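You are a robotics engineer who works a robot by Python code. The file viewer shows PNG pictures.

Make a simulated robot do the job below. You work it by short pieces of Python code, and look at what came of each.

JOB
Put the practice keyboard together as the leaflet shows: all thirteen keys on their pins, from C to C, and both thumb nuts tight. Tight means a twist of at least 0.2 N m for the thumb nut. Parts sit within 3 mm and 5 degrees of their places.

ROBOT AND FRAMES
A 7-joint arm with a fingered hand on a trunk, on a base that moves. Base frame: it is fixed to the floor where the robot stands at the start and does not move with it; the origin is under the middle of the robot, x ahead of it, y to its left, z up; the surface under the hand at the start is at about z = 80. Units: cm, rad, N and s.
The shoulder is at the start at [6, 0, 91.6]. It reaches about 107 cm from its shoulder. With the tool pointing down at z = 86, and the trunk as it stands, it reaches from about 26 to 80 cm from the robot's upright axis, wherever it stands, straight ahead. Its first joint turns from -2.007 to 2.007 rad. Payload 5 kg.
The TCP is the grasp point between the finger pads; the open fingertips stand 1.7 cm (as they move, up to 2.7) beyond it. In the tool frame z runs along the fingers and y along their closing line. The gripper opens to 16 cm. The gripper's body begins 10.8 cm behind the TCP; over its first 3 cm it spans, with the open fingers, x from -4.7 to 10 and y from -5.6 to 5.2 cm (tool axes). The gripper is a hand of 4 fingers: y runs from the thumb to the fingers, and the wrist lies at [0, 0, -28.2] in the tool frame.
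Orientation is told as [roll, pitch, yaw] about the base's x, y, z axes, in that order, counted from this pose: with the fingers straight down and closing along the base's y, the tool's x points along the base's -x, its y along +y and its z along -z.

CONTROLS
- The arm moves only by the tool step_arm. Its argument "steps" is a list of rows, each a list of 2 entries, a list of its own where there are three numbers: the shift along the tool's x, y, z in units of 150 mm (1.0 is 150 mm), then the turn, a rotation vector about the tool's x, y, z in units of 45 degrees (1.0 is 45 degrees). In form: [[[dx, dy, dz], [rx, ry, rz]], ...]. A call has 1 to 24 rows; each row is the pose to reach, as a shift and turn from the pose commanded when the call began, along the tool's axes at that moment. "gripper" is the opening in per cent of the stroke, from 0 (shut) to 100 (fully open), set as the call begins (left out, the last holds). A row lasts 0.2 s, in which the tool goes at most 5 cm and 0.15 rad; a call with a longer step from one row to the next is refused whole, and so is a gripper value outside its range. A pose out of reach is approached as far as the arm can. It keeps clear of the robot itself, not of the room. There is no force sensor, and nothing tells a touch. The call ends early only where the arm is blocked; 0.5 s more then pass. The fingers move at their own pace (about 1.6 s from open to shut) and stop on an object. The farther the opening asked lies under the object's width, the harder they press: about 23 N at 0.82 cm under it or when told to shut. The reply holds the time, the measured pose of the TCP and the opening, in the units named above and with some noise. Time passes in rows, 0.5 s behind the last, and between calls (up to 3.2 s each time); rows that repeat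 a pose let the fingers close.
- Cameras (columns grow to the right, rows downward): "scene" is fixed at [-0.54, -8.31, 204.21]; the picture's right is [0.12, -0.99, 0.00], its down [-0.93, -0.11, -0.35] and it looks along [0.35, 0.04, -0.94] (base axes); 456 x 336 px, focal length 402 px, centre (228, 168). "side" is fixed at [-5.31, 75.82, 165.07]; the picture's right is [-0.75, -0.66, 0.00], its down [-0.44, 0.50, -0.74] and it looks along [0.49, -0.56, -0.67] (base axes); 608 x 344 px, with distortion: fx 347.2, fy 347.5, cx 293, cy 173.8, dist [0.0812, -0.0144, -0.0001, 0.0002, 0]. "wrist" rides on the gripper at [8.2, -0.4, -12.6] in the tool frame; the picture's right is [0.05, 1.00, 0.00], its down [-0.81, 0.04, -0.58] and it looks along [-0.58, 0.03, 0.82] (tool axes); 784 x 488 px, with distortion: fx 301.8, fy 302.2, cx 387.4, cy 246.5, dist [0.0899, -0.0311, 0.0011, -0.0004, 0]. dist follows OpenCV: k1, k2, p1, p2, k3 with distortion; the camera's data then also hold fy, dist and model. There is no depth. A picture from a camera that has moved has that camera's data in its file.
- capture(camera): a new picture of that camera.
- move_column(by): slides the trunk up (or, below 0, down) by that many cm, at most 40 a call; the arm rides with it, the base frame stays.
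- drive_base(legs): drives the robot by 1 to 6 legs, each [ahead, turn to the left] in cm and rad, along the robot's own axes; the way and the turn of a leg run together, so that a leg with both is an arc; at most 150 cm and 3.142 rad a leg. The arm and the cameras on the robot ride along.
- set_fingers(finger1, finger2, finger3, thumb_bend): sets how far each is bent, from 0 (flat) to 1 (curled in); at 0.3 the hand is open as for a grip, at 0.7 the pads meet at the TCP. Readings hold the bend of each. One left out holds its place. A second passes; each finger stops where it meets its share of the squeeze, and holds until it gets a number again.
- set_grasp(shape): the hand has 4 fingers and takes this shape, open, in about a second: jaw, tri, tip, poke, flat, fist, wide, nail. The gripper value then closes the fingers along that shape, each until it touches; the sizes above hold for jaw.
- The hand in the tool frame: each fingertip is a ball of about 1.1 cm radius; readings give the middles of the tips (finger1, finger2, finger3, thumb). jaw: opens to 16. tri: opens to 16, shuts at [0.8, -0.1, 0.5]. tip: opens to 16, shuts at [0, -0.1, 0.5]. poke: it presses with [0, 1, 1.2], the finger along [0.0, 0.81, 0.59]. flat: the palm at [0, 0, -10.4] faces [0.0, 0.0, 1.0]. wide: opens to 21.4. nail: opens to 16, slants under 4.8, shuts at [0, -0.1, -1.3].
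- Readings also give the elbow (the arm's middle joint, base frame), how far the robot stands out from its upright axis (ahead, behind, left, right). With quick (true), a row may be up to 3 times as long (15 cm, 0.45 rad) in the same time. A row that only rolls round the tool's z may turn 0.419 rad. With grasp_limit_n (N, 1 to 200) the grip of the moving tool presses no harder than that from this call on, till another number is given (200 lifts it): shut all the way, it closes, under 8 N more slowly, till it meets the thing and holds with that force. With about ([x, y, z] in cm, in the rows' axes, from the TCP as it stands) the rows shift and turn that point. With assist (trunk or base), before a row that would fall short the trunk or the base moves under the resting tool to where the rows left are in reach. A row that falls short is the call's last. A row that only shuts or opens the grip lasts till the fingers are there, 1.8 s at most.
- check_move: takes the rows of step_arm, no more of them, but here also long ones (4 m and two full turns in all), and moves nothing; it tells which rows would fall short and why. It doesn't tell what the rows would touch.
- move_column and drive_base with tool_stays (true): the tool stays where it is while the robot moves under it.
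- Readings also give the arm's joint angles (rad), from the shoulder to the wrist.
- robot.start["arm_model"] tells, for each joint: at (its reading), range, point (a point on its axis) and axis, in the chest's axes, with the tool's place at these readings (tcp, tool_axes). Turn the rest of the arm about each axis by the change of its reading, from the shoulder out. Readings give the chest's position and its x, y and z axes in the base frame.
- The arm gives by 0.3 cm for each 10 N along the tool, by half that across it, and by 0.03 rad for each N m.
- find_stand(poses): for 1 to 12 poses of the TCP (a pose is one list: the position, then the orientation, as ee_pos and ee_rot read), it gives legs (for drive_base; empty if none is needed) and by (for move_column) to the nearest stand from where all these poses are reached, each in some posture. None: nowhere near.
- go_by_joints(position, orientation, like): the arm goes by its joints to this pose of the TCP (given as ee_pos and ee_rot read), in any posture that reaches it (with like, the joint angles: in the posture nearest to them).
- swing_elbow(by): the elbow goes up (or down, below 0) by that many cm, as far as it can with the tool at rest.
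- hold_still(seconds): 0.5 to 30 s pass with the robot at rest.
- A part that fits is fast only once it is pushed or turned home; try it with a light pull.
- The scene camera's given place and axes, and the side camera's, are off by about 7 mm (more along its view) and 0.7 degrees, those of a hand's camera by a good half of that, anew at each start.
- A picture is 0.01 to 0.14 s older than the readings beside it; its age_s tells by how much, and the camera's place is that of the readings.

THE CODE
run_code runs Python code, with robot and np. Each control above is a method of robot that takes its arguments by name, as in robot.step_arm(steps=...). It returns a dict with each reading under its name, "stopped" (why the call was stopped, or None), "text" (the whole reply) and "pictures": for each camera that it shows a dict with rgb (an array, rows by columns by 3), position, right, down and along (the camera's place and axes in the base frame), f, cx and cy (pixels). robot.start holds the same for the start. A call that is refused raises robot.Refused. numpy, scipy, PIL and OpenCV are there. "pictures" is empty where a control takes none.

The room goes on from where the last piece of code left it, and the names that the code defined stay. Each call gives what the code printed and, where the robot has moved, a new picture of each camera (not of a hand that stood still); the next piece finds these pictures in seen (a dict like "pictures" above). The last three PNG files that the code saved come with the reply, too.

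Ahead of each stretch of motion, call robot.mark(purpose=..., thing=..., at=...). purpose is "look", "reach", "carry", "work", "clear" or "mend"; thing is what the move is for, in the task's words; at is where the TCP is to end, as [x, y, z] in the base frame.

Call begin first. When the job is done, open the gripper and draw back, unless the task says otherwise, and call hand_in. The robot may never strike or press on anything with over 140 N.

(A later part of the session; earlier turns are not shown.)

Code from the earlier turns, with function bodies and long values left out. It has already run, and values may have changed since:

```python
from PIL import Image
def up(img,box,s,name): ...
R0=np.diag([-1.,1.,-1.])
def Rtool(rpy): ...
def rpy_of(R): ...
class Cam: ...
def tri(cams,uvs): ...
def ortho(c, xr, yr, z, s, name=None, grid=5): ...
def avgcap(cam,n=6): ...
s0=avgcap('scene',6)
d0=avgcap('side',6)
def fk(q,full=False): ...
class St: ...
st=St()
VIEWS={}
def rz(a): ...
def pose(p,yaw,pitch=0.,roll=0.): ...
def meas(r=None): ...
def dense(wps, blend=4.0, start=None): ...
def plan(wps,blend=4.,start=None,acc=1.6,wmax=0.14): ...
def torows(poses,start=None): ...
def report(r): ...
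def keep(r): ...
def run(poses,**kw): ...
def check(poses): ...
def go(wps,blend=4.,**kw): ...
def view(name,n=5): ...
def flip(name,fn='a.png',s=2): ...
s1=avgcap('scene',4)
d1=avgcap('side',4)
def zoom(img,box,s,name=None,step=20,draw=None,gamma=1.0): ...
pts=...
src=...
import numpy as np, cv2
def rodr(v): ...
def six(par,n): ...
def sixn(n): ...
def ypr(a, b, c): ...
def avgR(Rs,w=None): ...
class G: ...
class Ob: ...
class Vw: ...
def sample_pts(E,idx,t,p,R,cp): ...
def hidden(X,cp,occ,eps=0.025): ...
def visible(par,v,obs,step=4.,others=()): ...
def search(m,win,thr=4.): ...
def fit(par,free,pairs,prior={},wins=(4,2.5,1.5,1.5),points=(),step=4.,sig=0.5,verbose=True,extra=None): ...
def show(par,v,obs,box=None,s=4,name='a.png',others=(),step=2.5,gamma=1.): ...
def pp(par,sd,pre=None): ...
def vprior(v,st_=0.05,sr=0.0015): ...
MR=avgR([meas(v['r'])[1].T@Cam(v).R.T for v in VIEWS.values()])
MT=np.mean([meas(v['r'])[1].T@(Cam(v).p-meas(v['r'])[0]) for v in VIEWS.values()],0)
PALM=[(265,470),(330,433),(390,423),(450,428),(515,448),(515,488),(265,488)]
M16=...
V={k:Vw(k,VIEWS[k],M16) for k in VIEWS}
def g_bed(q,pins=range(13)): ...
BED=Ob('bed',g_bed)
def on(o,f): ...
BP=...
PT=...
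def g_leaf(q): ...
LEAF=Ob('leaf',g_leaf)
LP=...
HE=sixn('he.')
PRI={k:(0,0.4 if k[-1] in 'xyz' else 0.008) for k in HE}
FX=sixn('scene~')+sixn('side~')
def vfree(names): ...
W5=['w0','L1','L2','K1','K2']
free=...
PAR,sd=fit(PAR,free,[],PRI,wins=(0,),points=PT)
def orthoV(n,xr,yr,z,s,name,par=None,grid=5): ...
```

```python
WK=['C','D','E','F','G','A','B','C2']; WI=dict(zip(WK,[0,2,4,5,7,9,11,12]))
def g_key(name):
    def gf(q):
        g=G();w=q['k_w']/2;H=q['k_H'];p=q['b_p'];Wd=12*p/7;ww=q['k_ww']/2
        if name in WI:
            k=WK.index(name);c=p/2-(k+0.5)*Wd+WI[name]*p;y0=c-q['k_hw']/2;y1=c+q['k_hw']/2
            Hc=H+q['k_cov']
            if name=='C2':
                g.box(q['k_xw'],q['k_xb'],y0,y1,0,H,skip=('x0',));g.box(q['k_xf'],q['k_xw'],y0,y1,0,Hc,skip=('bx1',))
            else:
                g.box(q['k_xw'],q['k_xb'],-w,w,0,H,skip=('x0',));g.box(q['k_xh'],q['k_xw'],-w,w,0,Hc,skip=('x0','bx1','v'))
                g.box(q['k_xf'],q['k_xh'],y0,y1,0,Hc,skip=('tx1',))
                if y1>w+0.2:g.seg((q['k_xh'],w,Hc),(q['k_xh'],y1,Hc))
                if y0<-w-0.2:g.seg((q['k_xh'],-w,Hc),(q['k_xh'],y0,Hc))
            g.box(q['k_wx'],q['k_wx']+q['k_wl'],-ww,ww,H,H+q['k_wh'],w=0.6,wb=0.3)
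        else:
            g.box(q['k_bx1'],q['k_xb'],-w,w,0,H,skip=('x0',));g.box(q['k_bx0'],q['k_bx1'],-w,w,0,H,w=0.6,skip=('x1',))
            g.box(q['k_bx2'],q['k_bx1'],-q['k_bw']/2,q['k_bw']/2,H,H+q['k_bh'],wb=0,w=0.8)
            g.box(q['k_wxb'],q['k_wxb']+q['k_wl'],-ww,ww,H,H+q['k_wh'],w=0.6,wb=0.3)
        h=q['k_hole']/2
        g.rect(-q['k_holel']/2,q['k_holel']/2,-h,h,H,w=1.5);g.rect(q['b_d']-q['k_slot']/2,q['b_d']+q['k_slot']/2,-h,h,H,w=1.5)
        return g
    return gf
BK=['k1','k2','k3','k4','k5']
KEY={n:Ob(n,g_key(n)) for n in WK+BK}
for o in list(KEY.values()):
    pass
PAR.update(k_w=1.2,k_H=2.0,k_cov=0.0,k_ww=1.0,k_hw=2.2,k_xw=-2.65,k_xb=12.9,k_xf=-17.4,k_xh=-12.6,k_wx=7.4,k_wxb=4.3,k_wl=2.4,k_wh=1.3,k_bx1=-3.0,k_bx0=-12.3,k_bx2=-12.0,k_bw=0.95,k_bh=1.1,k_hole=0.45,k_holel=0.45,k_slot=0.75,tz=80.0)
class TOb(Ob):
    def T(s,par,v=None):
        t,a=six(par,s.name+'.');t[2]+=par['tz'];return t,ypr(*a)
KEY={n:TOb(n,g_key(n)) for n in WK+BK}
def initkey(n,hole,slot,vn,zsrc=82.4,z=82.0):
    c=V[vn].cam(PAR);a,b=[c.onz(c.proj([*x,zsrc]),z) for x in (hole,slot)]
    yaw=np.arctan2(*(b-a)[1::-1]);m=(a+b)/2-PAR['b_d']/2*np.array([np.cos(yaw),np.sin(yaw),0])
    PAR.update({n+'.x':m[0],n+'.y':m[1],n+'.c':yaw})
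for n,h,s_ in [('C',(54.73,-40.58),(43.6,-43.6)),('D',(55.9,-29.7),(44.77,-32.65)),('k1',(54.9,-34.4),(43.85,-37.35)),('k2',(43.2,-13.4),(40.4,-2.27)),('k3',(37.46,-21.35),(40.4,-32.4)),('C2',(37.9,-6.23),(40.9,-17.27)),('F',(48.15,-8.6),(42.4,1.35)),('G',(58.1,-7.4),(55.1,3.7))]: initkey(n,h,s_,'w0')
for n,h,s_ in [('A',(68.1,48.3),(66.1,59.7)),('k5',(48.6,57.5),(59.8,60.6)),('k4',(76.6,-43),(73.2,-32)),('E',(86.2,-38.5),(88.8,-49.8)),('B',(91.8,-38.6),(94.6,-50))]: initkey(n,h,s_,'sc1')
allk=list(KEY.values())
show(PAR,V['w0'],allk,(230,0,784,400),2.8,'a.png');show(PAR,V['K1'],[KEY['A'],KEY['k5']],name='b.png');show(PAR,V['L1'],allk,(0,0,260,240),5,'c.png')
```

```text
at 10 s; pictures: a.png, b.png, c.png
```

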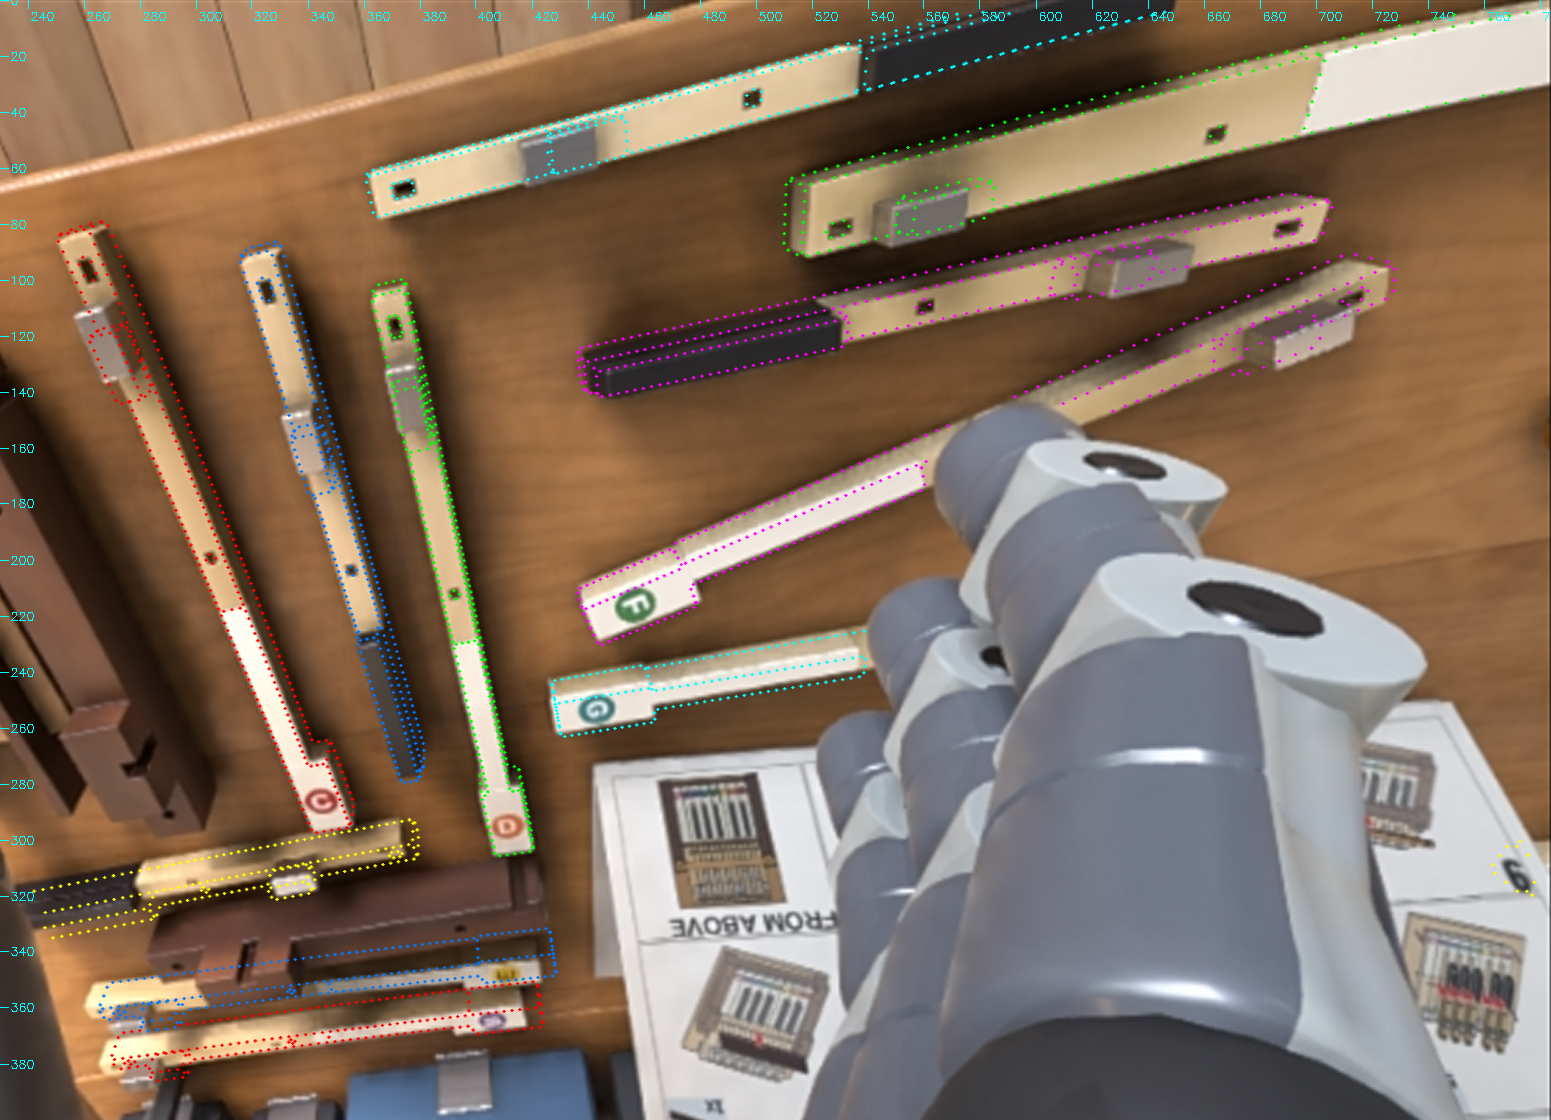

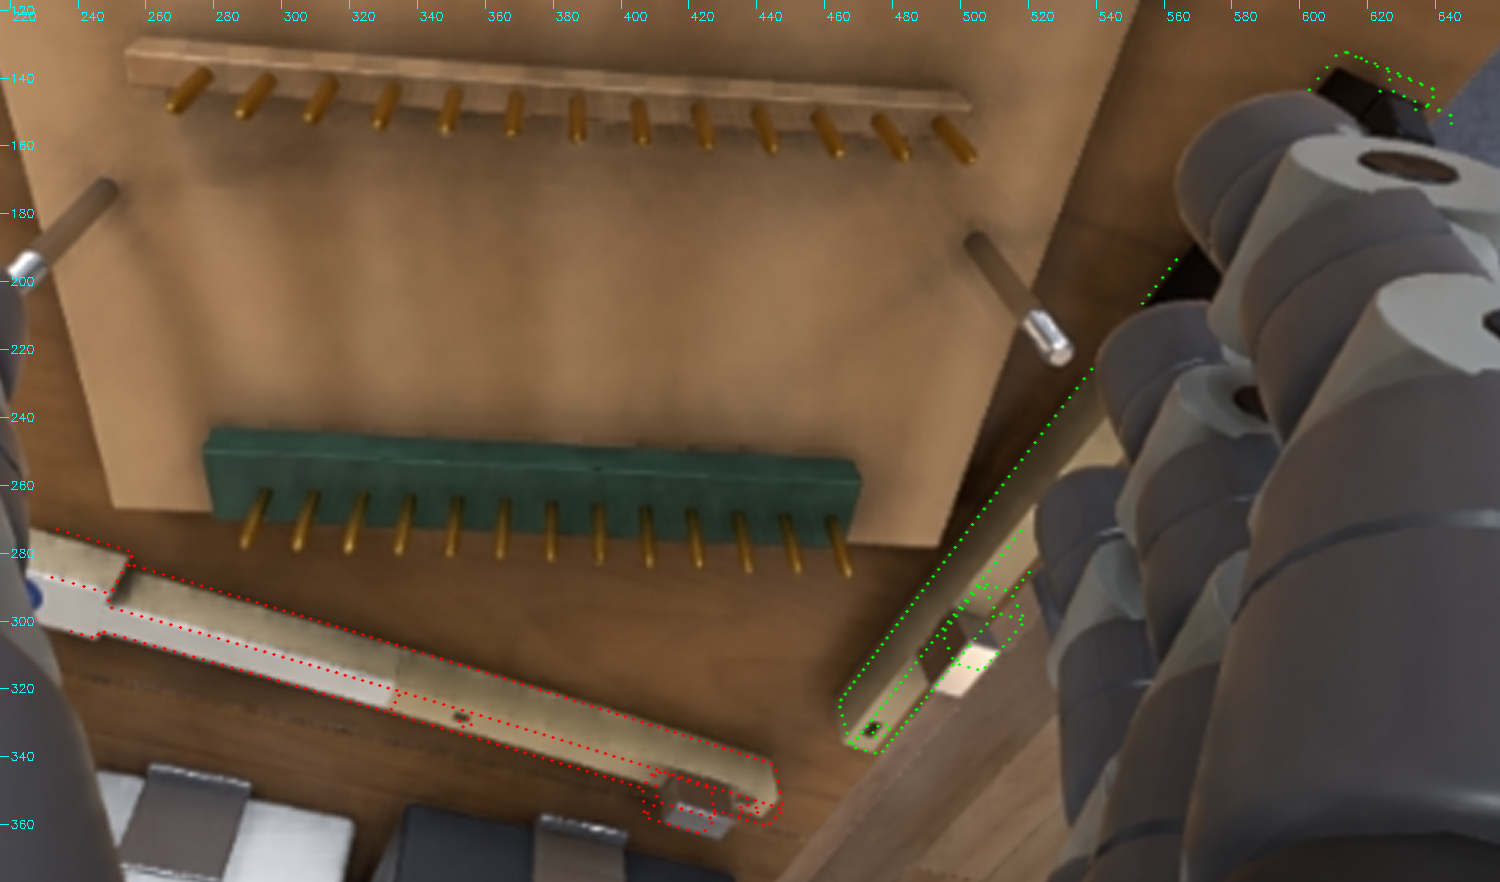

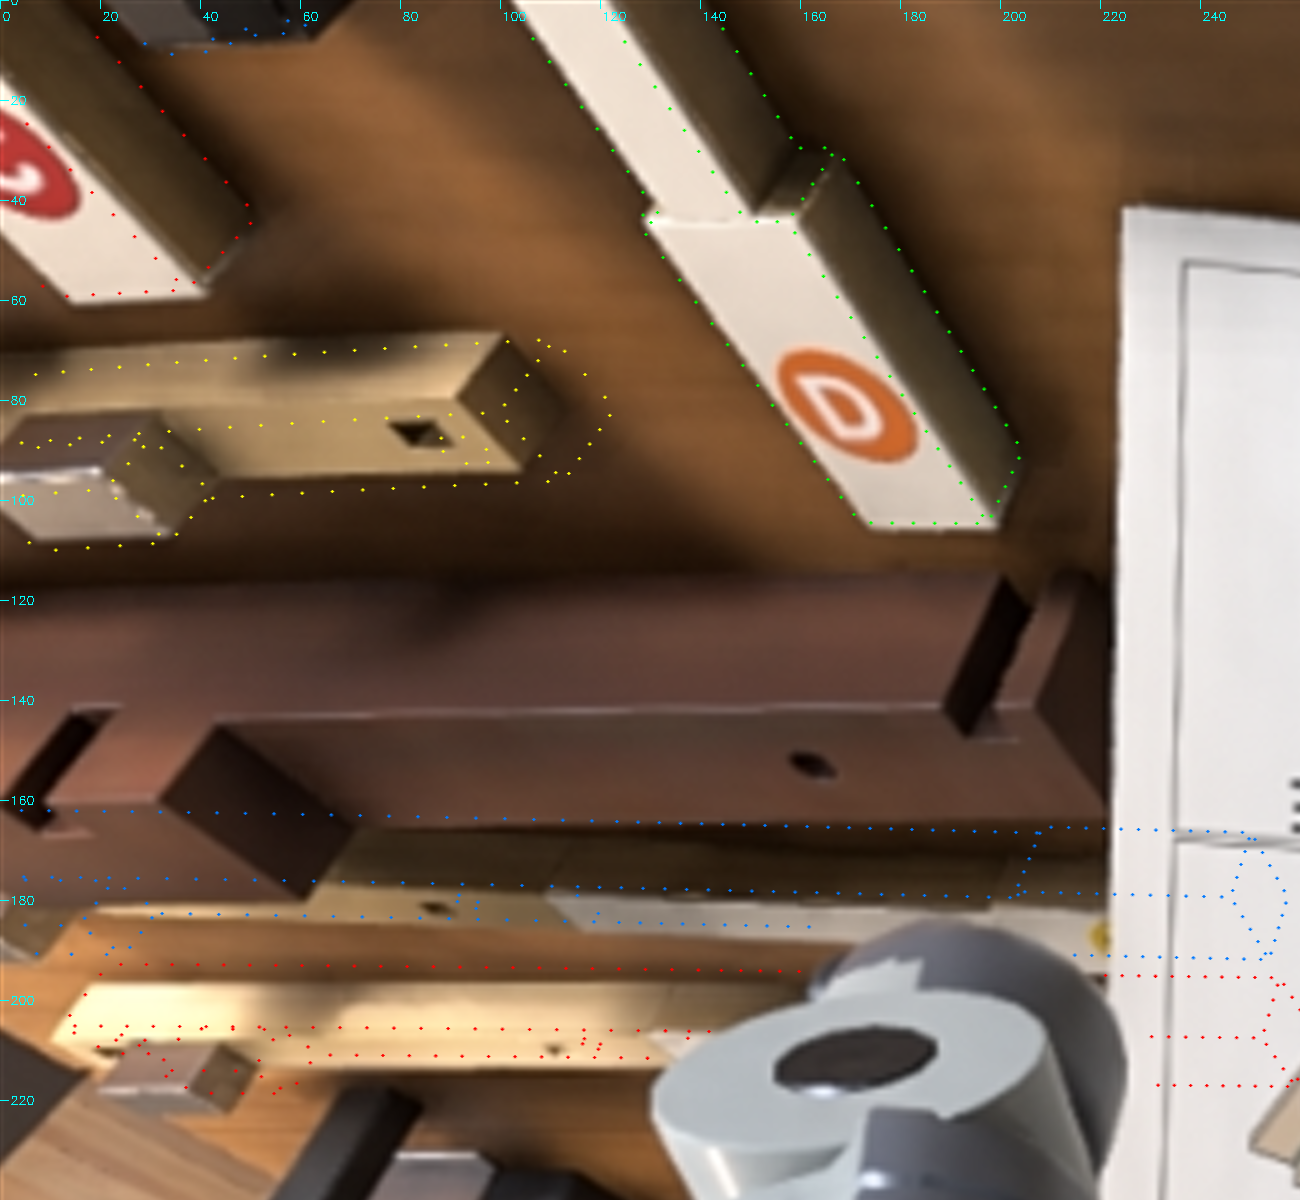

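```python
import time
PAR.update(k_wx=8.15,k_wxb=5.05,k_wh=1.45,k_bx0=-12.5,k_bx2=-12.2)
for n,d in (('k4',(-0.5,-1.0)),('E',(0.3,-1.3)),('B',(0.3,-1.3)),('k5',(0.3,0.0))): PAR[n+'.x']+=d[0];PAR[n+'.y']+=d[1]
p_,R_=BED.T(PAR); print((R_.T@(np.array([[29.08,37.695,82],[33.71,40.93,82]])-p_).T).T)
PAR.update(b_mx0=-16.43,b_mx1=-10.85,b_t=1.6)
KP=lambda ns:[n+'.'+k for n in ns for k in 'xyc']
K=lambda *ns:[KEY[n] for n in ns]
pairs=[(V['w0'],K('C','D','k1','k2','k3','C2','F','G','k4','B')),(V['L1'],K('C','D','k4')),(V['K1'],K('A','k5')),(V['K2'],K('A')),(V['L2'],K('A'))]
t0=time.time()
PAR,sd=fit(PAR,KP(['C','D','k1','k2','k3','C2','F','G','k4','B','A','k5']),pairs,wins=(5,3,2));print(time.time()-t0)
KD=['k_w','k_H','k_cov','k_ww','k_hw','k_xw','k_xb','k_xf','k_xh','k_wx','k_wxb','k_wl','k_wh','k_bx1','k_bx0','k_bx2','k_bw','k_bh','k_hole','k_holel','k_slot','tz']
BD=['b_h','b_x0','b_x1','b_y0','b_y1','b_rw','b_ry0','b_ry1','b_fx0','b_fx1','b_fz','b_mx0','b_mx1','b_p','b_ph','b_ph2','b_r','b_r2','b_d','b_sx','b_sy0','b_sy1','b_sh','b_sr','b_gx','b_gh']
for k in KD+BD: PRI[k]=(PAR[k],0.5)
LF=['leaf.x','leaf.y','leaf.z','leaf.b','leaf.c','l_h','l_w']
pairs2=[(V['w0'],K('C','D','k1','k2','k3','C2','F','G','k4','B')),(V['L1'],K('C','D','k4')+[LEAF]),(V['K1'],K('A','k5')+[BED,LEAF]),(V['K2'],K('A')+[BED,LEAF]),(V['L2'],K('A')+[BED,LEAF])]
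free=HE+FX+vfree(W5)+['bed.x','bed.y','bed.z','bed.c']+BD+KD+LF+KP(['C','D','k1','k2','k3','C2','F','G','k4','B','A','k5'])
PAR,sd=fit(PAR,free,pairs2,PRI,wins=(2.5,1.5,1.2),points=[p for p in PT if p[0].fixed or 1],step=5);pp(PAR,sd);print(time.time()-t0)
show(PAR,V['w0'],allk,(230,0,784,400),2.8,'a.png');show(PAR,V['K2'],[BED,KEY['A']],(280,0,784,340),3.2,name='b.png');show(PAR,V['L2'],[BED,KEY['A'],LEAF],(480,0,784,240),5,'c.png')
```

```text
[[-16.44922494   0.42618072  -0.94000351]
 [-10.81202273   0.77842537  -0.94000351]]
  w0/C n=196 med 0.38 in0.5 0.78;  w0/D n=192 med 0.62 in0.5 0.40;  w0/k1 n=181 med 0.38 in0.5 0.69;  w0/k2 n=175 med 0.27 in0.5 0.71;  w0/k3 n=187 med 0.42 in0.5 0.56;  w0/C2 n=136 med 0.38 in0.5 0.63;  w0/F n=156 med 0.61 in0.5 0.37;  w0/G n=91 med 0.68 in0.5 0.41;  w0/k4 n=118 med 0.46 in0.5 0.55;  w0/B n=127 med 0.46 in0.5 0.51;  L1/C n=17 med 1.03 in0.5 0.18;  L1/D n=59 med 0.44 in0.5 0.51;  L1/k4 n=29 med 0.97 in0.5 0.24;  K1/A n=180 med 0.75 in0.5 0.33;  K1/k5 n=101 med 0.56 in0.5 0.48;  K2/A n=146 med 0.94 in0.5 0.37;  L2/A n=55 med 0.69 in0.5 0.40;
2.3750956058502197
  w0/C n=155 med 0.10 in0.5 0.94;  w0/D n=155 med 0.20 in0.5 0.70;  w0/k1 n=136 med 0.13 in0.5 0.88;  w0/k2 n=143 med 0.13 in0.5 0.90;  w0/k3 n=148 med 0.18 in0.5 0.70;  w0/C2 n=107 med 0.09 in0.5 0.98;  w0/F n=128 med 0.19 in0.5 0.91;  w0/G n=70 med 0.23 in0.5 0.94;  w0/k4 n=97 med 0.19 in0.5 0.80;  w0/B n=102 med 0.21 in0.5 0.92;  L1/C n=12 med 0.13 in0.5 0.92;  L1/D n=46 med 0.21 in0.5 0.93;  L1/k4 n=40 med 0.19 in0.5 0.85;  L1/leaf n=155 med 0.09 in0.5 0.98;  K1/A n=150 med 0.17 in0.5 0.85;  K1/k5 n=88 med 0.16 in0.5 0.88;  K1/bed n=500 med 0.18 in0.5 0.81;  K1/leaf n=24 med 0.07 in0.5 1.00;  K2/A n=121 med 0.16 in0.5 0.75;  K2/bed n=525 med 0.24 in0.5 0.69;  K2/leaf n=39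 med 0.07 in0.5 1.00;  L2/A n=59 med 0.16 in0.5 0.85;  L2/bed n=81 med 0.20 in0.5 0.72;  L2/leaf n=163 med 0.08 in0.5 1.00;
he.x=-0.297(0.056) he.y=-0.045(0.053) he.z=-0.477(0.124) he.a=-0.055(0.047) he.b=-0.298(0.057) he.c=-0.223(0.066) scene~x=-0.439(0.733) scene~y=-0.486(0.675) scene~z=0.090(0.499) scene~a=0.009(0.266) scene~b=0.292(0.330) scene~c=-0.523(0.198) side~x=0.067(0.488) side~y=-0.062(0.447) side~z=-0.267(0.549) side~a=0.075(0.268) side~b=0.046(0.313) side~c=-0.472(0.175) w0~x=0.022(0.047) w0~y=0.003(0.044) w0~z=0.025(0.037) w0~a=0.045(0.060) w0~b=0.021(0.064) w0~c=0.004(0.072) L1~x=-0.035(0.036) L1~y=-0.009(0.038) L1~z=-0.084(0.031) L1~a=-0.004(0.055) L1~b=0.082(0.065) L1~c=-0.102(0.050) L2~x=0.025(0.036) L2~y=0.005(0.031) L2~z=0.046(0.032) L2~a=-0.017(0.049) L2~b=-0.059(0.063) L2~c=-0.026(0.047) K1~x=-0.002(0.047) K1~y=0.012(0.046) K1~z=-0.007(0.029) K1~a=0.013(0.059) K1~b=0.001(0.057) K1~c=-0.035(0.050) K2~x=-0.009(0.049) K2~y=-0.010(0.048) K2~z=0.020(0.029) K2~a=-0.032(0.062) K2~b=-0.036(0.057) K2~c=0.148(0.046) bed.x=43.352(0.054) bed.y=45.875(0.053) bed.z=83.063(0.137) bed.c=31.366(0.065) b_h=1.205(0.024) b_x0=-19.639(0.045) b_x1=13.579(0.025) b_y0=-21.440(0.036) b_y1=4.016(0.017) b_rw=0.334(0.010) b_ry0=-18.061(0.032) b_ry1=0.672(0.011) b_fx0=10.339(0.020) b_fx1=12.881(0.024) b_fz=-0.063(0.029) b_mx0=-16.430(0.499) b_mx1=-10.934(0.029) b_p=1.370(0.002) b_ph=2.390(0.027) b_ph2=2.042(0.027) b_r=0.143(0.004) b_r2=0.180(0.004) b_d=11.679(0.020) b_sx=3.321(0.015) b_sy0=-19.604(0.034) b_sy1=2.220(0.028) b_sh=4.432(0.041) b_sr=0.292(0.010) b_gx=-14.477(0.120) b_gh=2.276(0.209) k_w=1.313(0.007) k_H=1.758(0.016) k_cov=-0.041(0.015) k_ww=1.200(0.022) k_hw=2.284(0.011) k_xw=-2.725(0.022) k_xb=12.785(0.023) k_xf=-17.516(0.032) k_xh=-12.495(0.028) k_wx=8.305(0.028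) k_wxb=5.289(0.031) k_wl=2.384(0.028) k_wh=1.552(0.019) k_bx1=-3.343(0.040) k_bx0=-12.325(0.056) k_bx2=-12.521(0.077) k_bw=0.973(0.032) k_bh=1.194(0.051) k_hole=0.455(0.012) k_holel=0.563(0.020) k_slot=0.784(0.014) tz=80.081(0.140) leaf.x=64.014(0.056) leaf.y=-0.314(0.054) leaf.z=80.533(0.132) leaf.b=-59.997(0.085) leaf.c=9.313(0.057) l_h=30.088(0.038) l_w=42.058(0.049) C.x=55.031(0.075) C.y=-40.678(0.078) C.c=-164.610(0.101) D.x=56.240(0.069) D.y=-29.637(0.068) D.c=-165.229(0.092) k1.x=55.284(0.071) k1.y=-34.407(0.072) k1.c=-165.216(0.115) k2.x=43.353(0.068) k2.y=-12.977(0.069) k2.c=104.410(0.113) k3.x=37.479(0.072) k3.y=-21.114(0.070) k3.c=-75.045(0.104) C2.x=37.901(0.072) C2.y=-5.682(0.072) C2.c=-74.726(0.103) F.x=48.310(0.068) F.y=-8.155(0.069) F.c=119.153(0.108) G.x=58.080(0.080) G.y=-7.297(0.074) G.c=105.693(0.228) k4.x=76.509(0.092) k4.y=-43.843(0.089) k4.c=105.697(0.179) B.x=92.831(0.124) B.y=-39.811(0.103) B.c=-74.794(0.212) A.x=68.433(0.055) A.y=48.336(0.059) A.c=101.014(0.078) k5.x=49.069(0.066) k5.y=57.877(0.070) k5.c=14.639(0.159)
20.276188611984253
at 10 s; pictures: a.png, b.png, c.png
```

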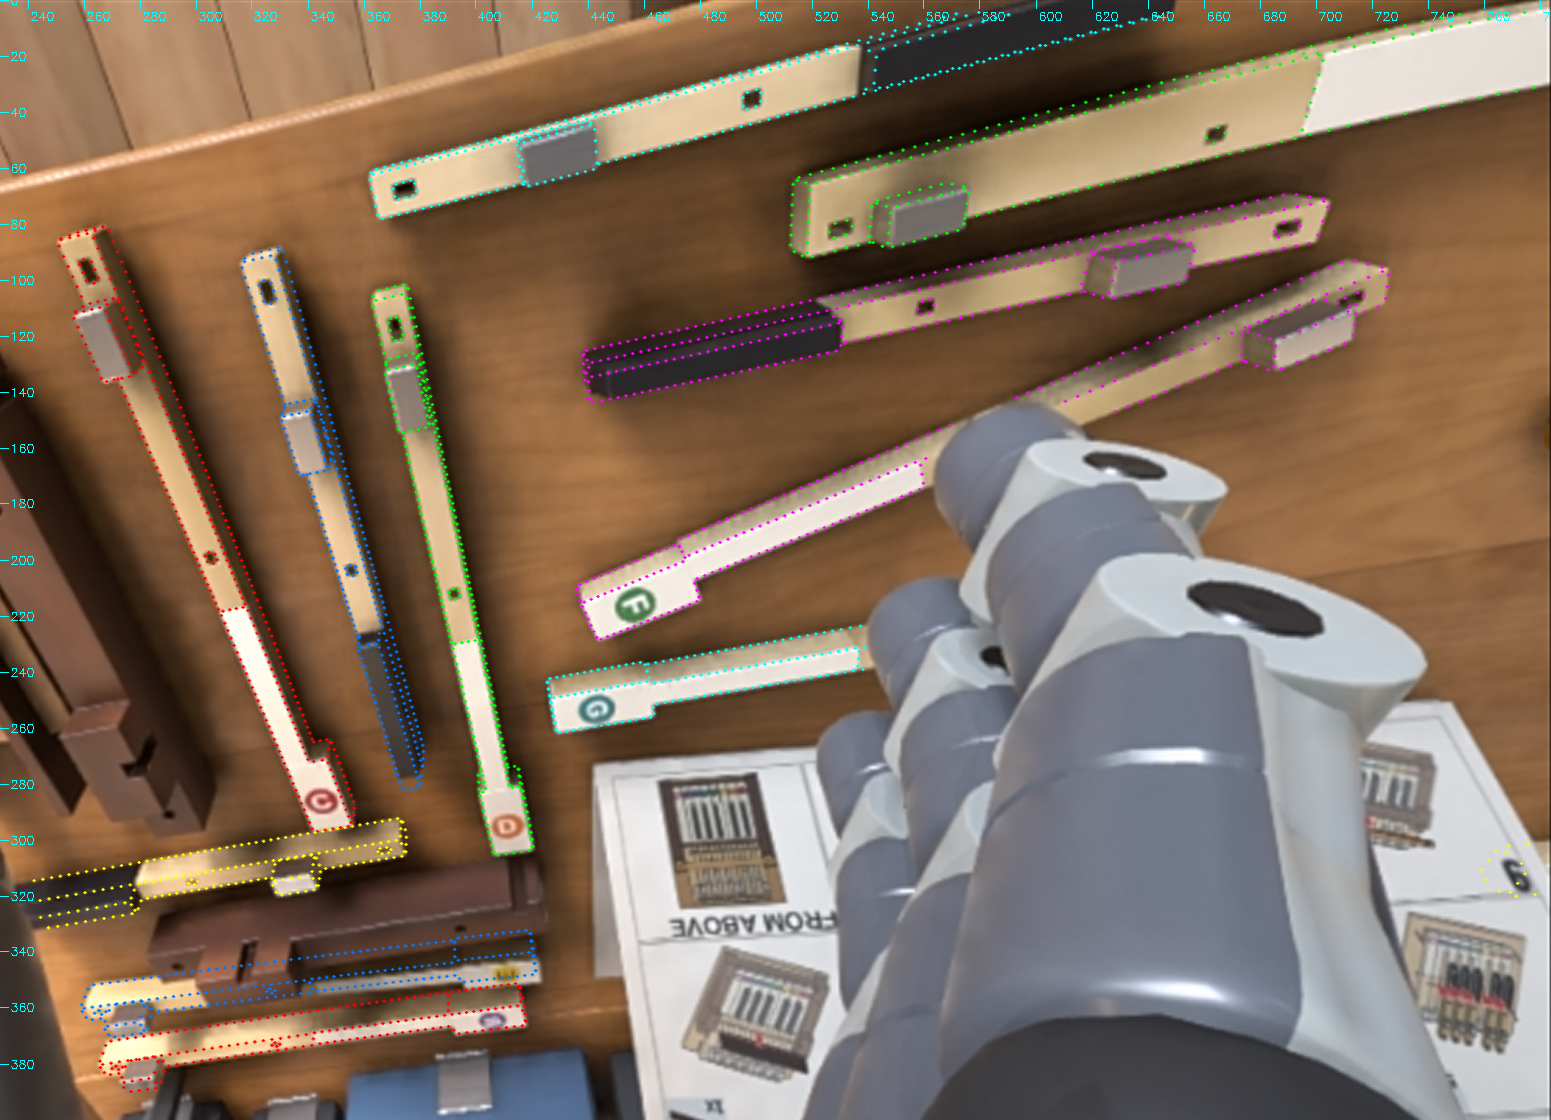

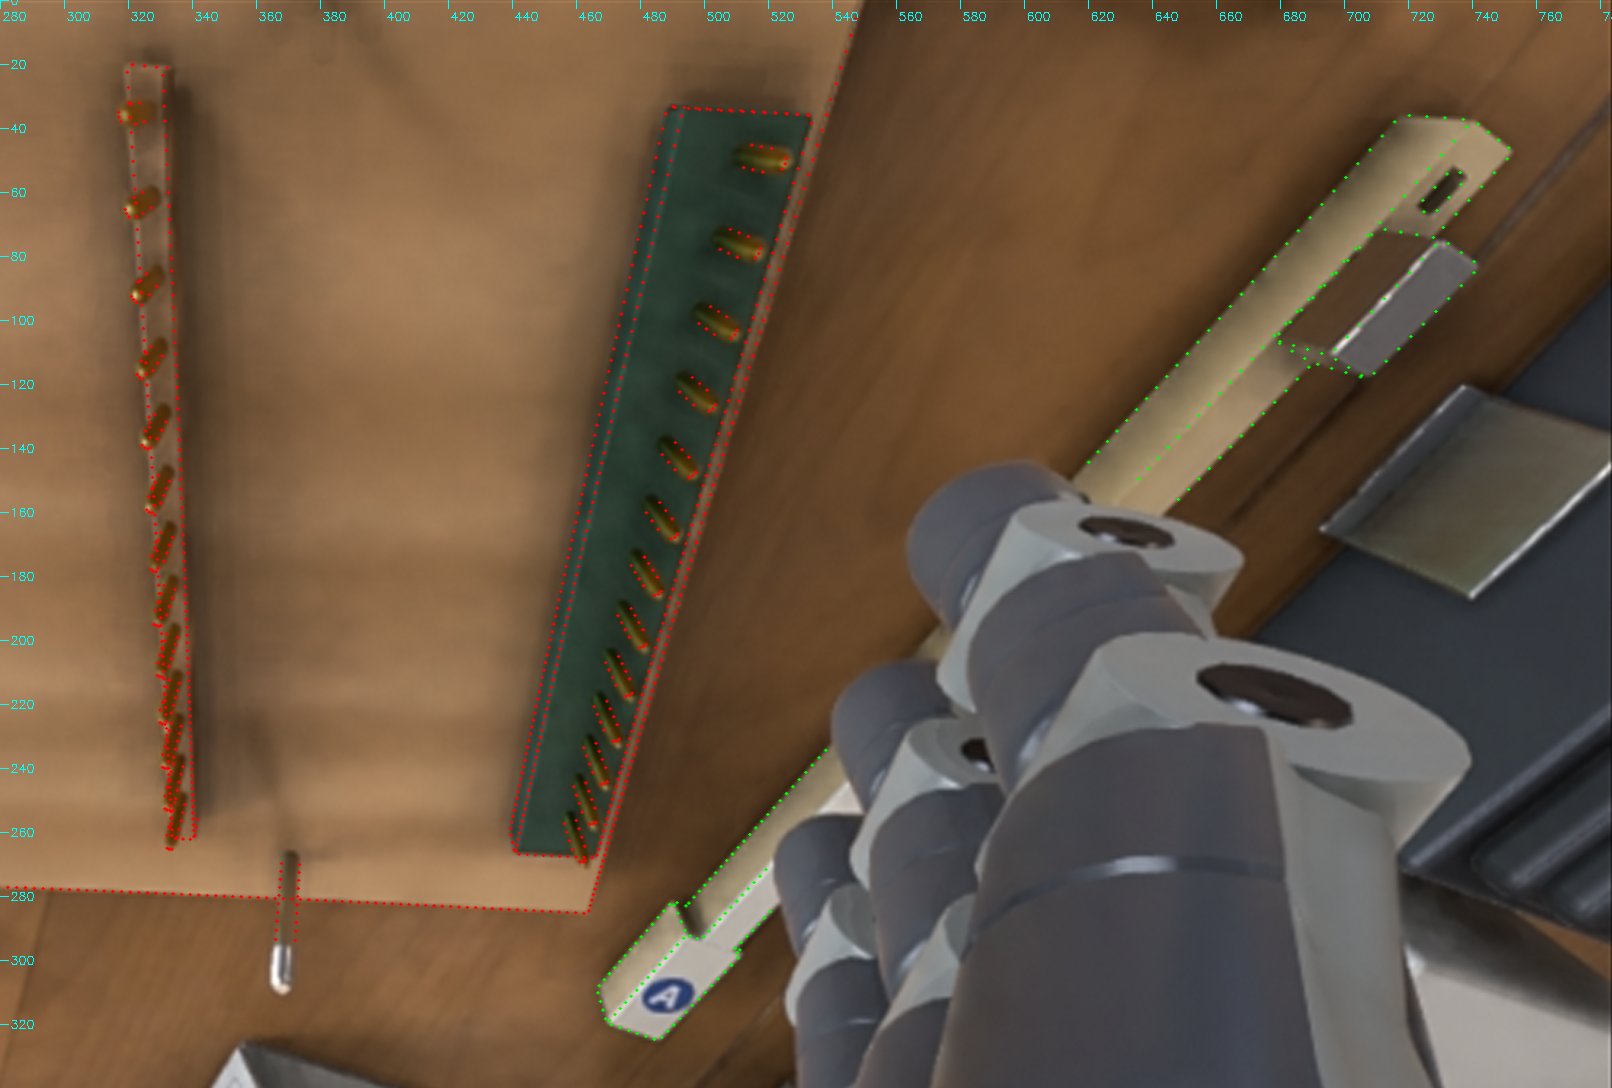

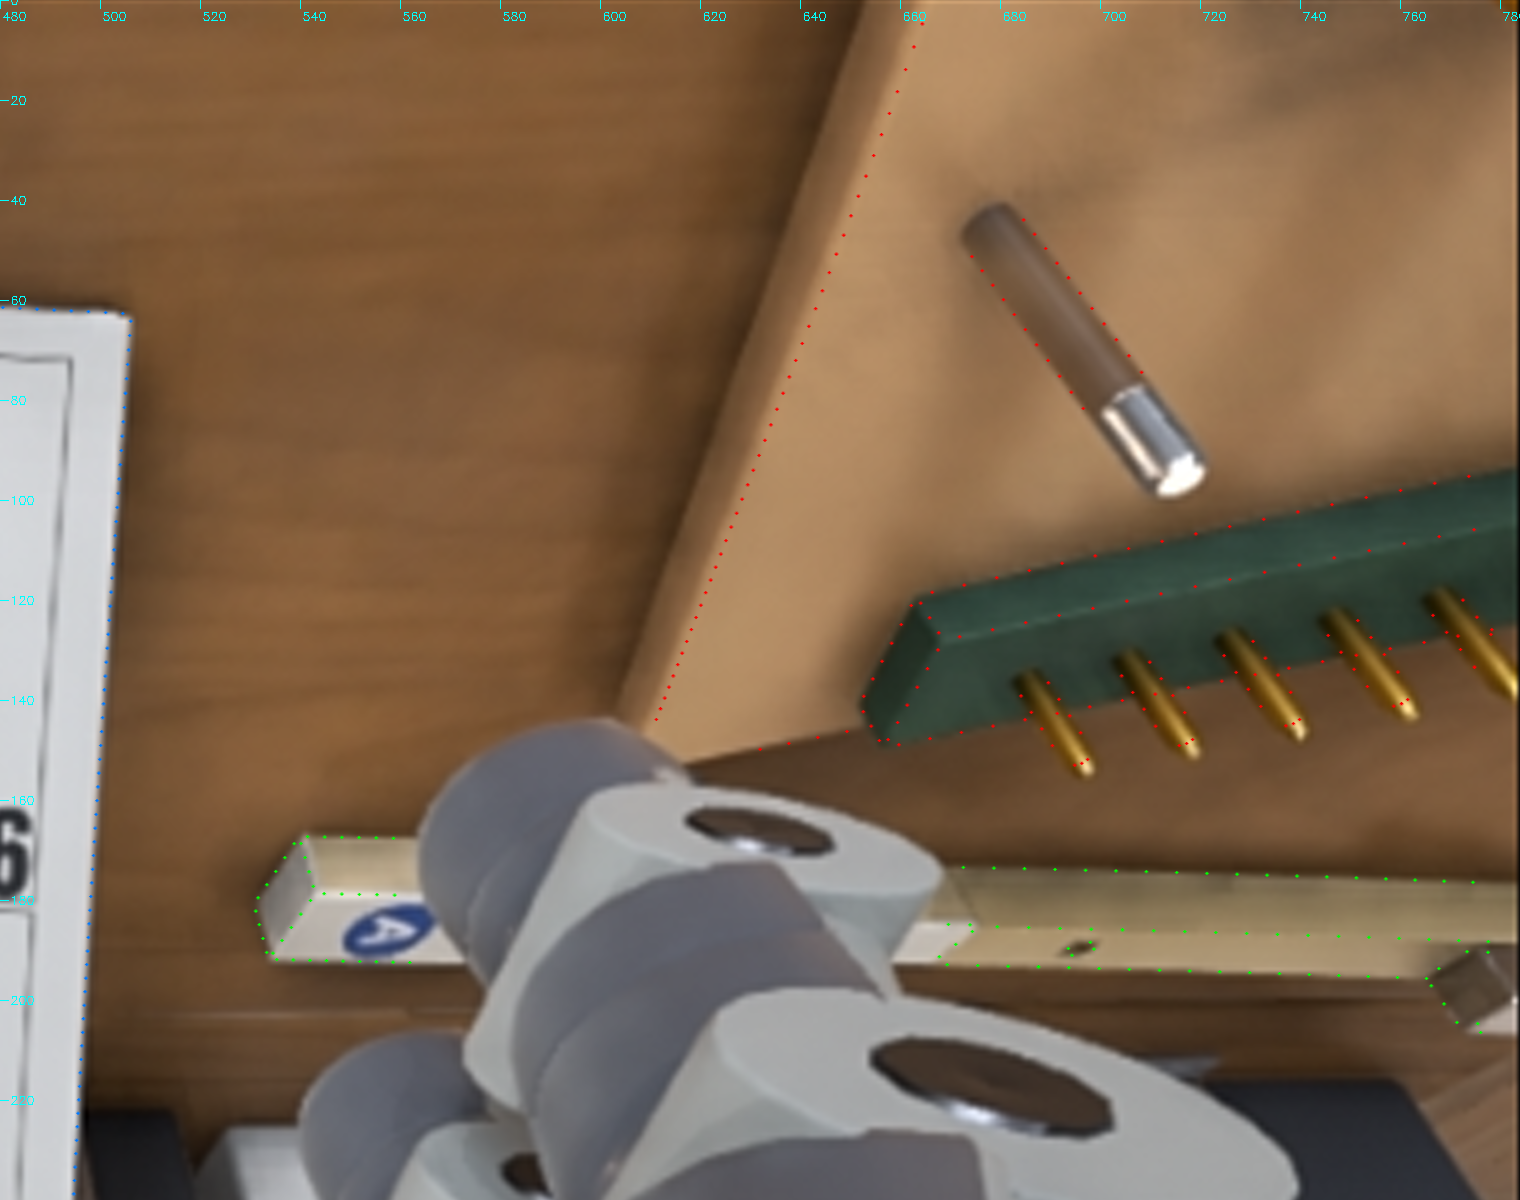

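```python
def keygrip(n,gx,dz=0.,par=None,gy=0.):
    p,R=KEY[n].T(par or PAR); return pose(p+R@np.array([gx,gy,0])+[0,0,dz],np.degrees((par or PAR)[n+'.c']))
GC=keygrip('C',-1.7,10.5)
pl=plan([pose([52,0,97],-111),GC],blend=15);check(pl)
robot.mark(purpose='reach',thing='key C',at=list(map(float,keygrip('C',-1.7,1.9)[0])))
r=run(pl,gripper=18);print(r['text'])
view('pC');Image.fromarray(cv2.resize(VIEWS['pC']['rgb'],None,fx=2,fy=2,interpolation=cv2.INTER_CUBIC)).save('a.png')
d=avgcap('side',4);zoom(d['rgb'],(290,20,440,150),9,'b.png')
```

```text
21 rows; check: every row is in reach
fingertips at the last pose, as now bent (base frame): [[62.0, -48.0, 90.0], [59.1, -48.8, 90.0], [56.2, -49.6, 90.0], [54.3, -31.2, 90.2]]
t 14.4 pos [56.89, -40.15, 90.56] rpy [  -0.17    0.23 -164.73] open 2.86 stop None | err [ 0.22  0.08 -0.02] [ 0.23 -0.18 -0.12] q [0.449, 0.628, -0.384, 1.131, -0.291, 1.707, -0.017]
time: 14.4
ee_pos: [56.89, -40.15, 90.56]
ee_rot: [-0.003, 0.004, -2.875]
opening: 2.86
shape: jaw
bend: [0.63, 0.63, 0.63, 0.63]
fingertips: [[3.07, 2.5, 0.54], [0.04, 2.52, 0.61], [-2.99, 2.54, 0.56], [0.06, -2.74, 0.44]]
joint angles: [0.449, 0.628, -0.384, 1.131, -0.291, 1.707, -0.017]
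elbow: [28.54, -12.56, 120.72]
joints allow a turn about the tool's z of: [4.189, -3.316]
trunk travel left (down, up): [-52.5, 46.5]
robot x, y, heading: [0.2, 0.17, 0.0]
stands out: [67.1, 30.2, 34.5, 48.4]
chest position: [0.01, -0.01, 91.7]
chest axes: [[1.0, 0.0, -0.0002], [0.0, 1.0, 0.0002], [0.0002, -0.0002, 1.0]]
at 14 s; pictures: scene, wrist, side, a.png, b.png
```

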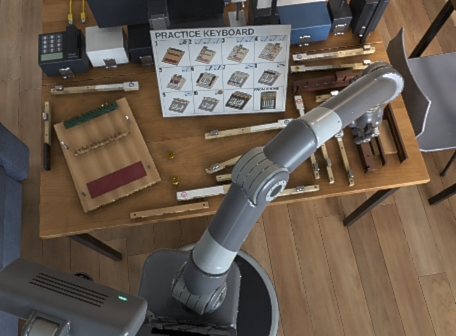

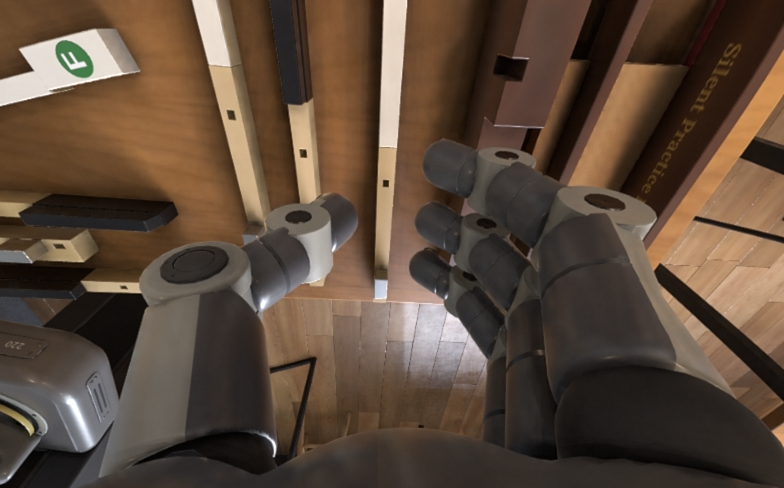

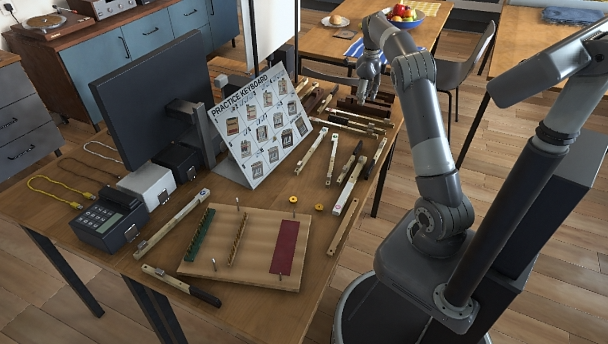

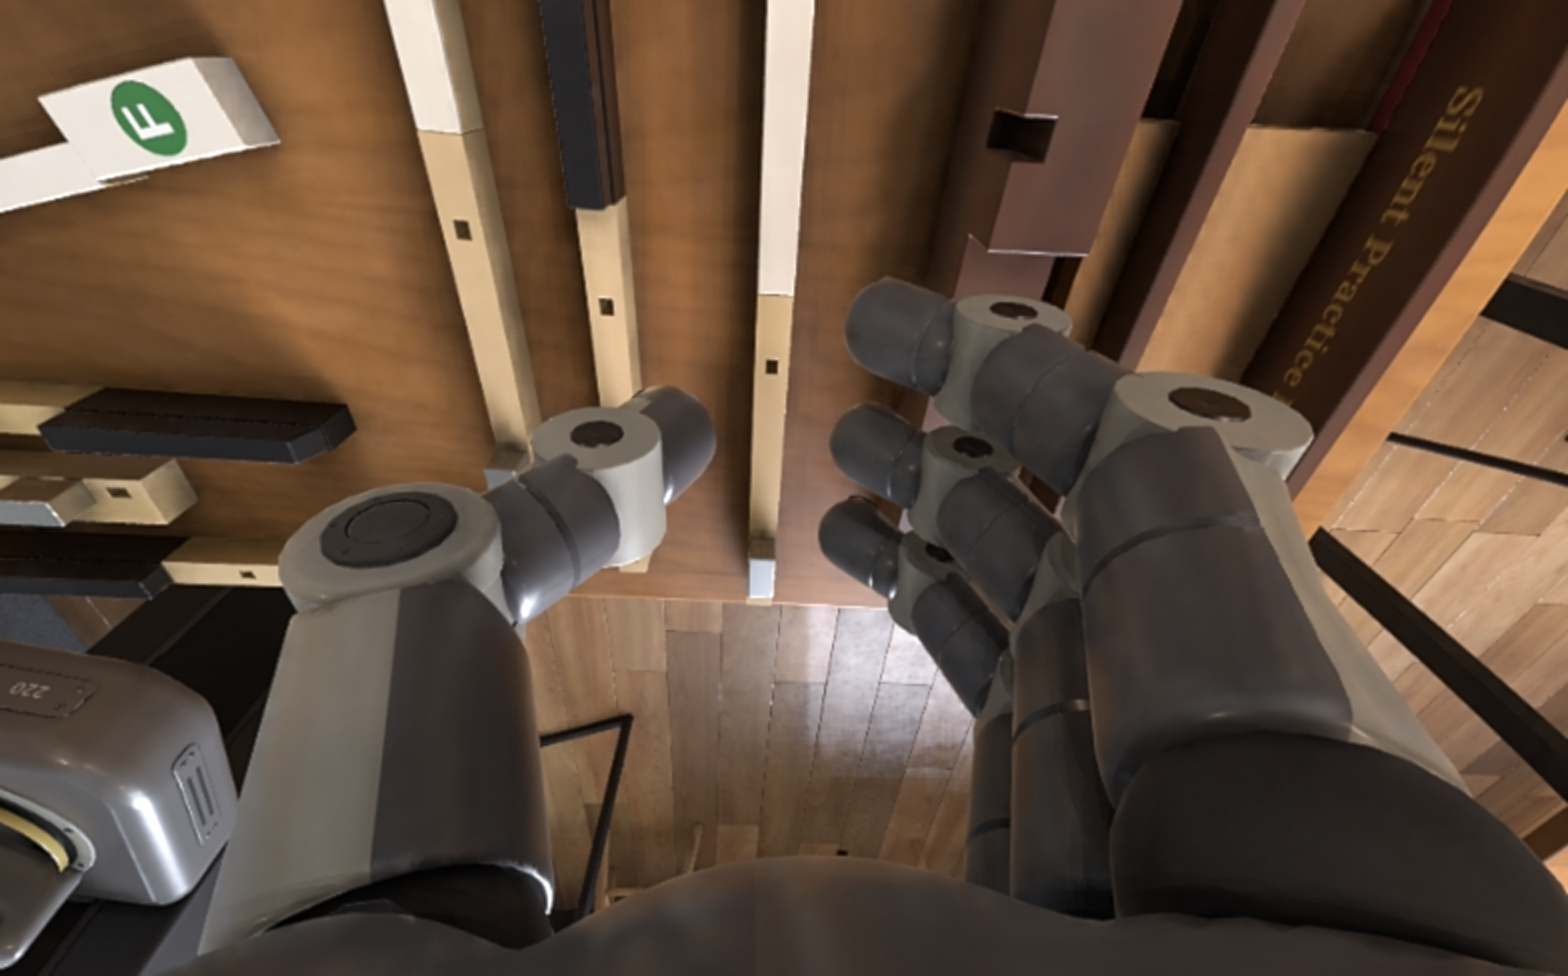

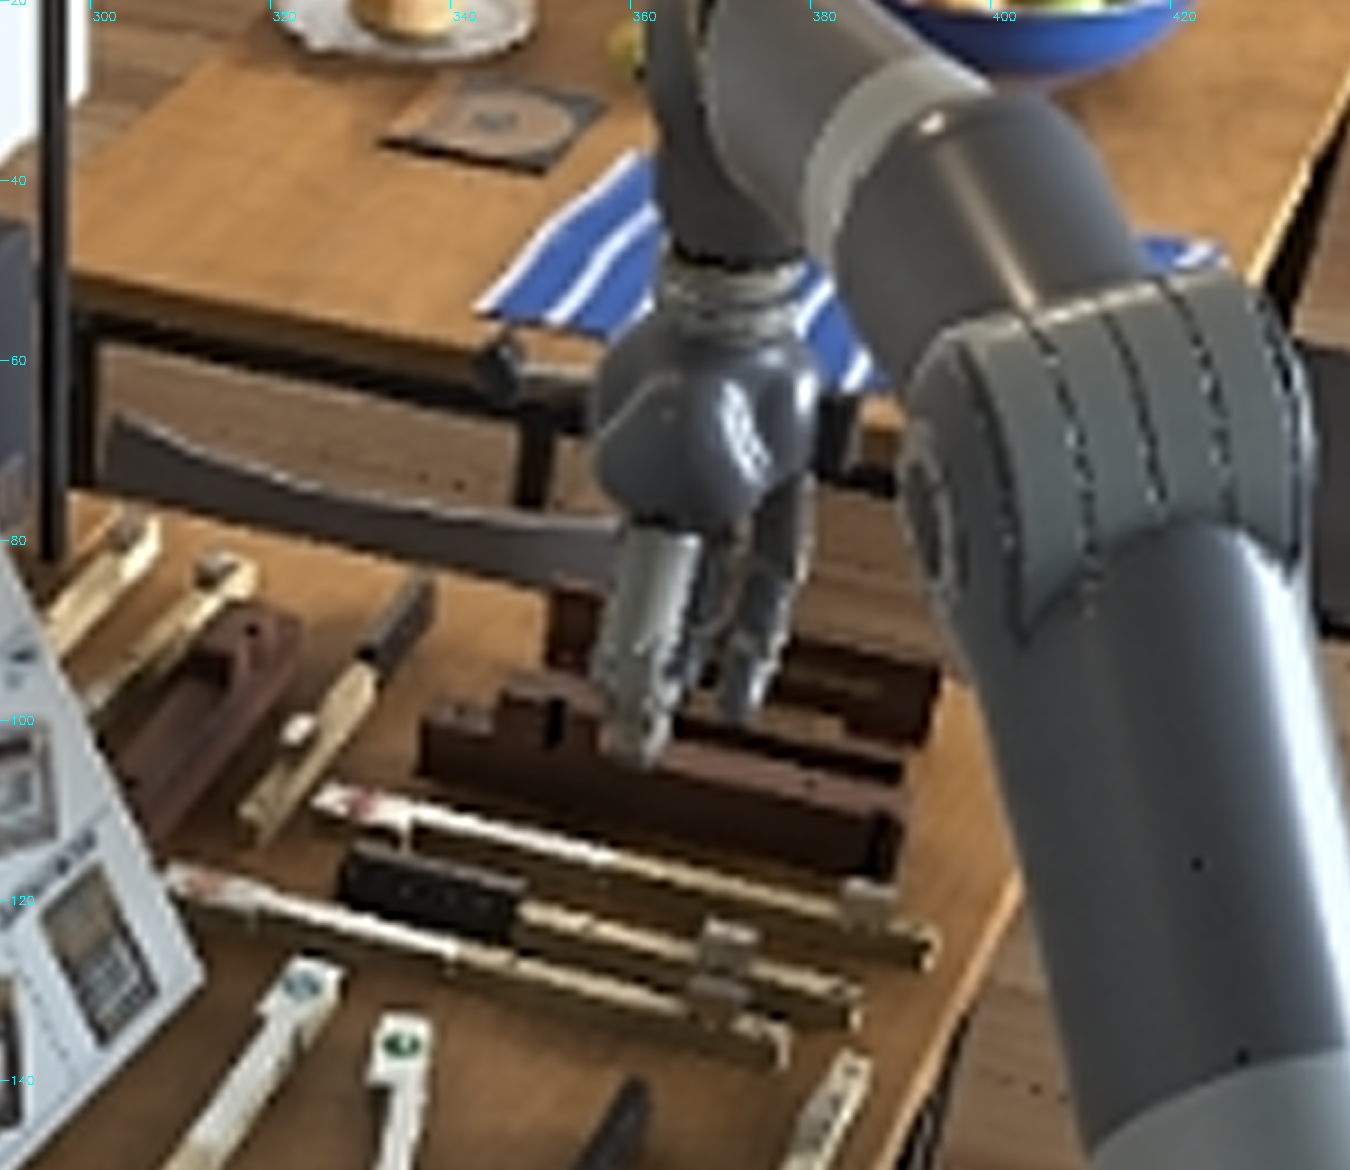

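```python
M3=[[(95,488),(142,310),(136,280),(165,248),(240,238),(262,228),(266,208),(310,198),(330,189),(352,198),(362,225),(337,255),(336,275),(290,298),(266,315),(280,440),(280,488)],
[(480,488),(482,360),(440,305),(405,275),(408,255),(420,245),(411,222),(420,200),(440,196),(419,170),(425,145),(445,135),(480,144),(520,145),(540,158),(540,172),(570,185),(625,188),(660,210),(652,250),(730,385),(784,415),(784,488)],PALM]
V['pC']=Vw('pC',VIEWS['pC'],M3)
def toolcam(par=None):
    par=par or PAR;c=Cam(VIEWS['pC']);t,a=six(par,'he.');c.p=MT+t;c.R=(rodr(a)@MR).T;return c
tc=toolcam()
def onx(uv,x):
    d=tc.ray(uv)[0];return tc.p+d*(x-tc.p[0])/d[0]
import copy
cs=[]
for dx in (0,3,6):
    c=copy.copy(tc);c.p=tc.p+[dx,0,0];cs.append(c)
print('DIP',tri(cs,[(507,155),(486,223),(469,275)]))
print('tips',tc.proj(np.array(st.last['fingertips'])))
for x in (4.1,4.3):print(x,onx((507,155),x),onx((604,202),x),'open',onx((631,166),x),onx((678,217),x))
for x in (1.2,1.4):print(x,onx((298,217),x),onx((194,264),x),'open',onx((171,212),x),onx((156,273),x))
circ=[]
for t in st.last['fingertips']:
    t=np.array(t);v=(t-tc.p)/np.linalg.norm(t-tc.p);a=np.cross(v,[0,1,0]);a/=np.linalg.norm(a);b=np.cross(v,a)
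    circ.append((tc.proj(t+1.1*(np.cos(np.arange(0,6.3,.15))[:,None]*a+np.sin(np.arange(0,6.3,.15))[:,None]*b)),(255,0,0)))
zoom(V['pC'].img,(250,120,560,320),5,'a.png',draw=circ,gamma=0.7)
zoom(V['pC'].img,(440,0,784,230),4.5,'b.png',gamma=0.7)
zoom(V['w0'].img,(90,110,320,310),6.5,'c.png',gamma=0.7)
```

```text
DIP (array([ 4.19264348,  4.25514916, -1.4515221 ]), [array([-1.28, -0.45]), array([-0.61,  0.22]), array([1.47, 0.28])])
tips [[445.50061889 162.83367579]
 [435.48137041 220.1194537 ]
 [428.04653712 266.35457485]
 [332.26677779 216.50808082]]
4.1 [ 4.1         4.40792637 -1.20936988] [ 4.1         5.90111825 -4.9746779 ] open [ 4.1         8.60249528 -1.93033256] [ 4.1         7.3707977  -5.68855036]
4.3 [ 4.3         4.14967222 -1.83046328] [ 4.3         5.56314994 -5.39476006] open [ 4.3         8.12031376 -2.51293731] [ 4.3         6.95437044 -6.07052238]
1.2 [ 1.2        -3.80029427 -1.68981609] [ 1.2        -6.2955184  -4.97871054] open [ 1.2        -8.71547695 -1.81544807] [ 1.2        -7.14171427 -5.46475618]
1.4 [ 1.4        -3.69886595 -2.0254512 ] [ 1.4        -6.11900471 -5.21537745] open [ 1.4        -8.46614275 -2.14730272] [ 1.4        -6.93973717 -5.68679718]
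at 14 s; pictures: a.png, b.png, c.png
```

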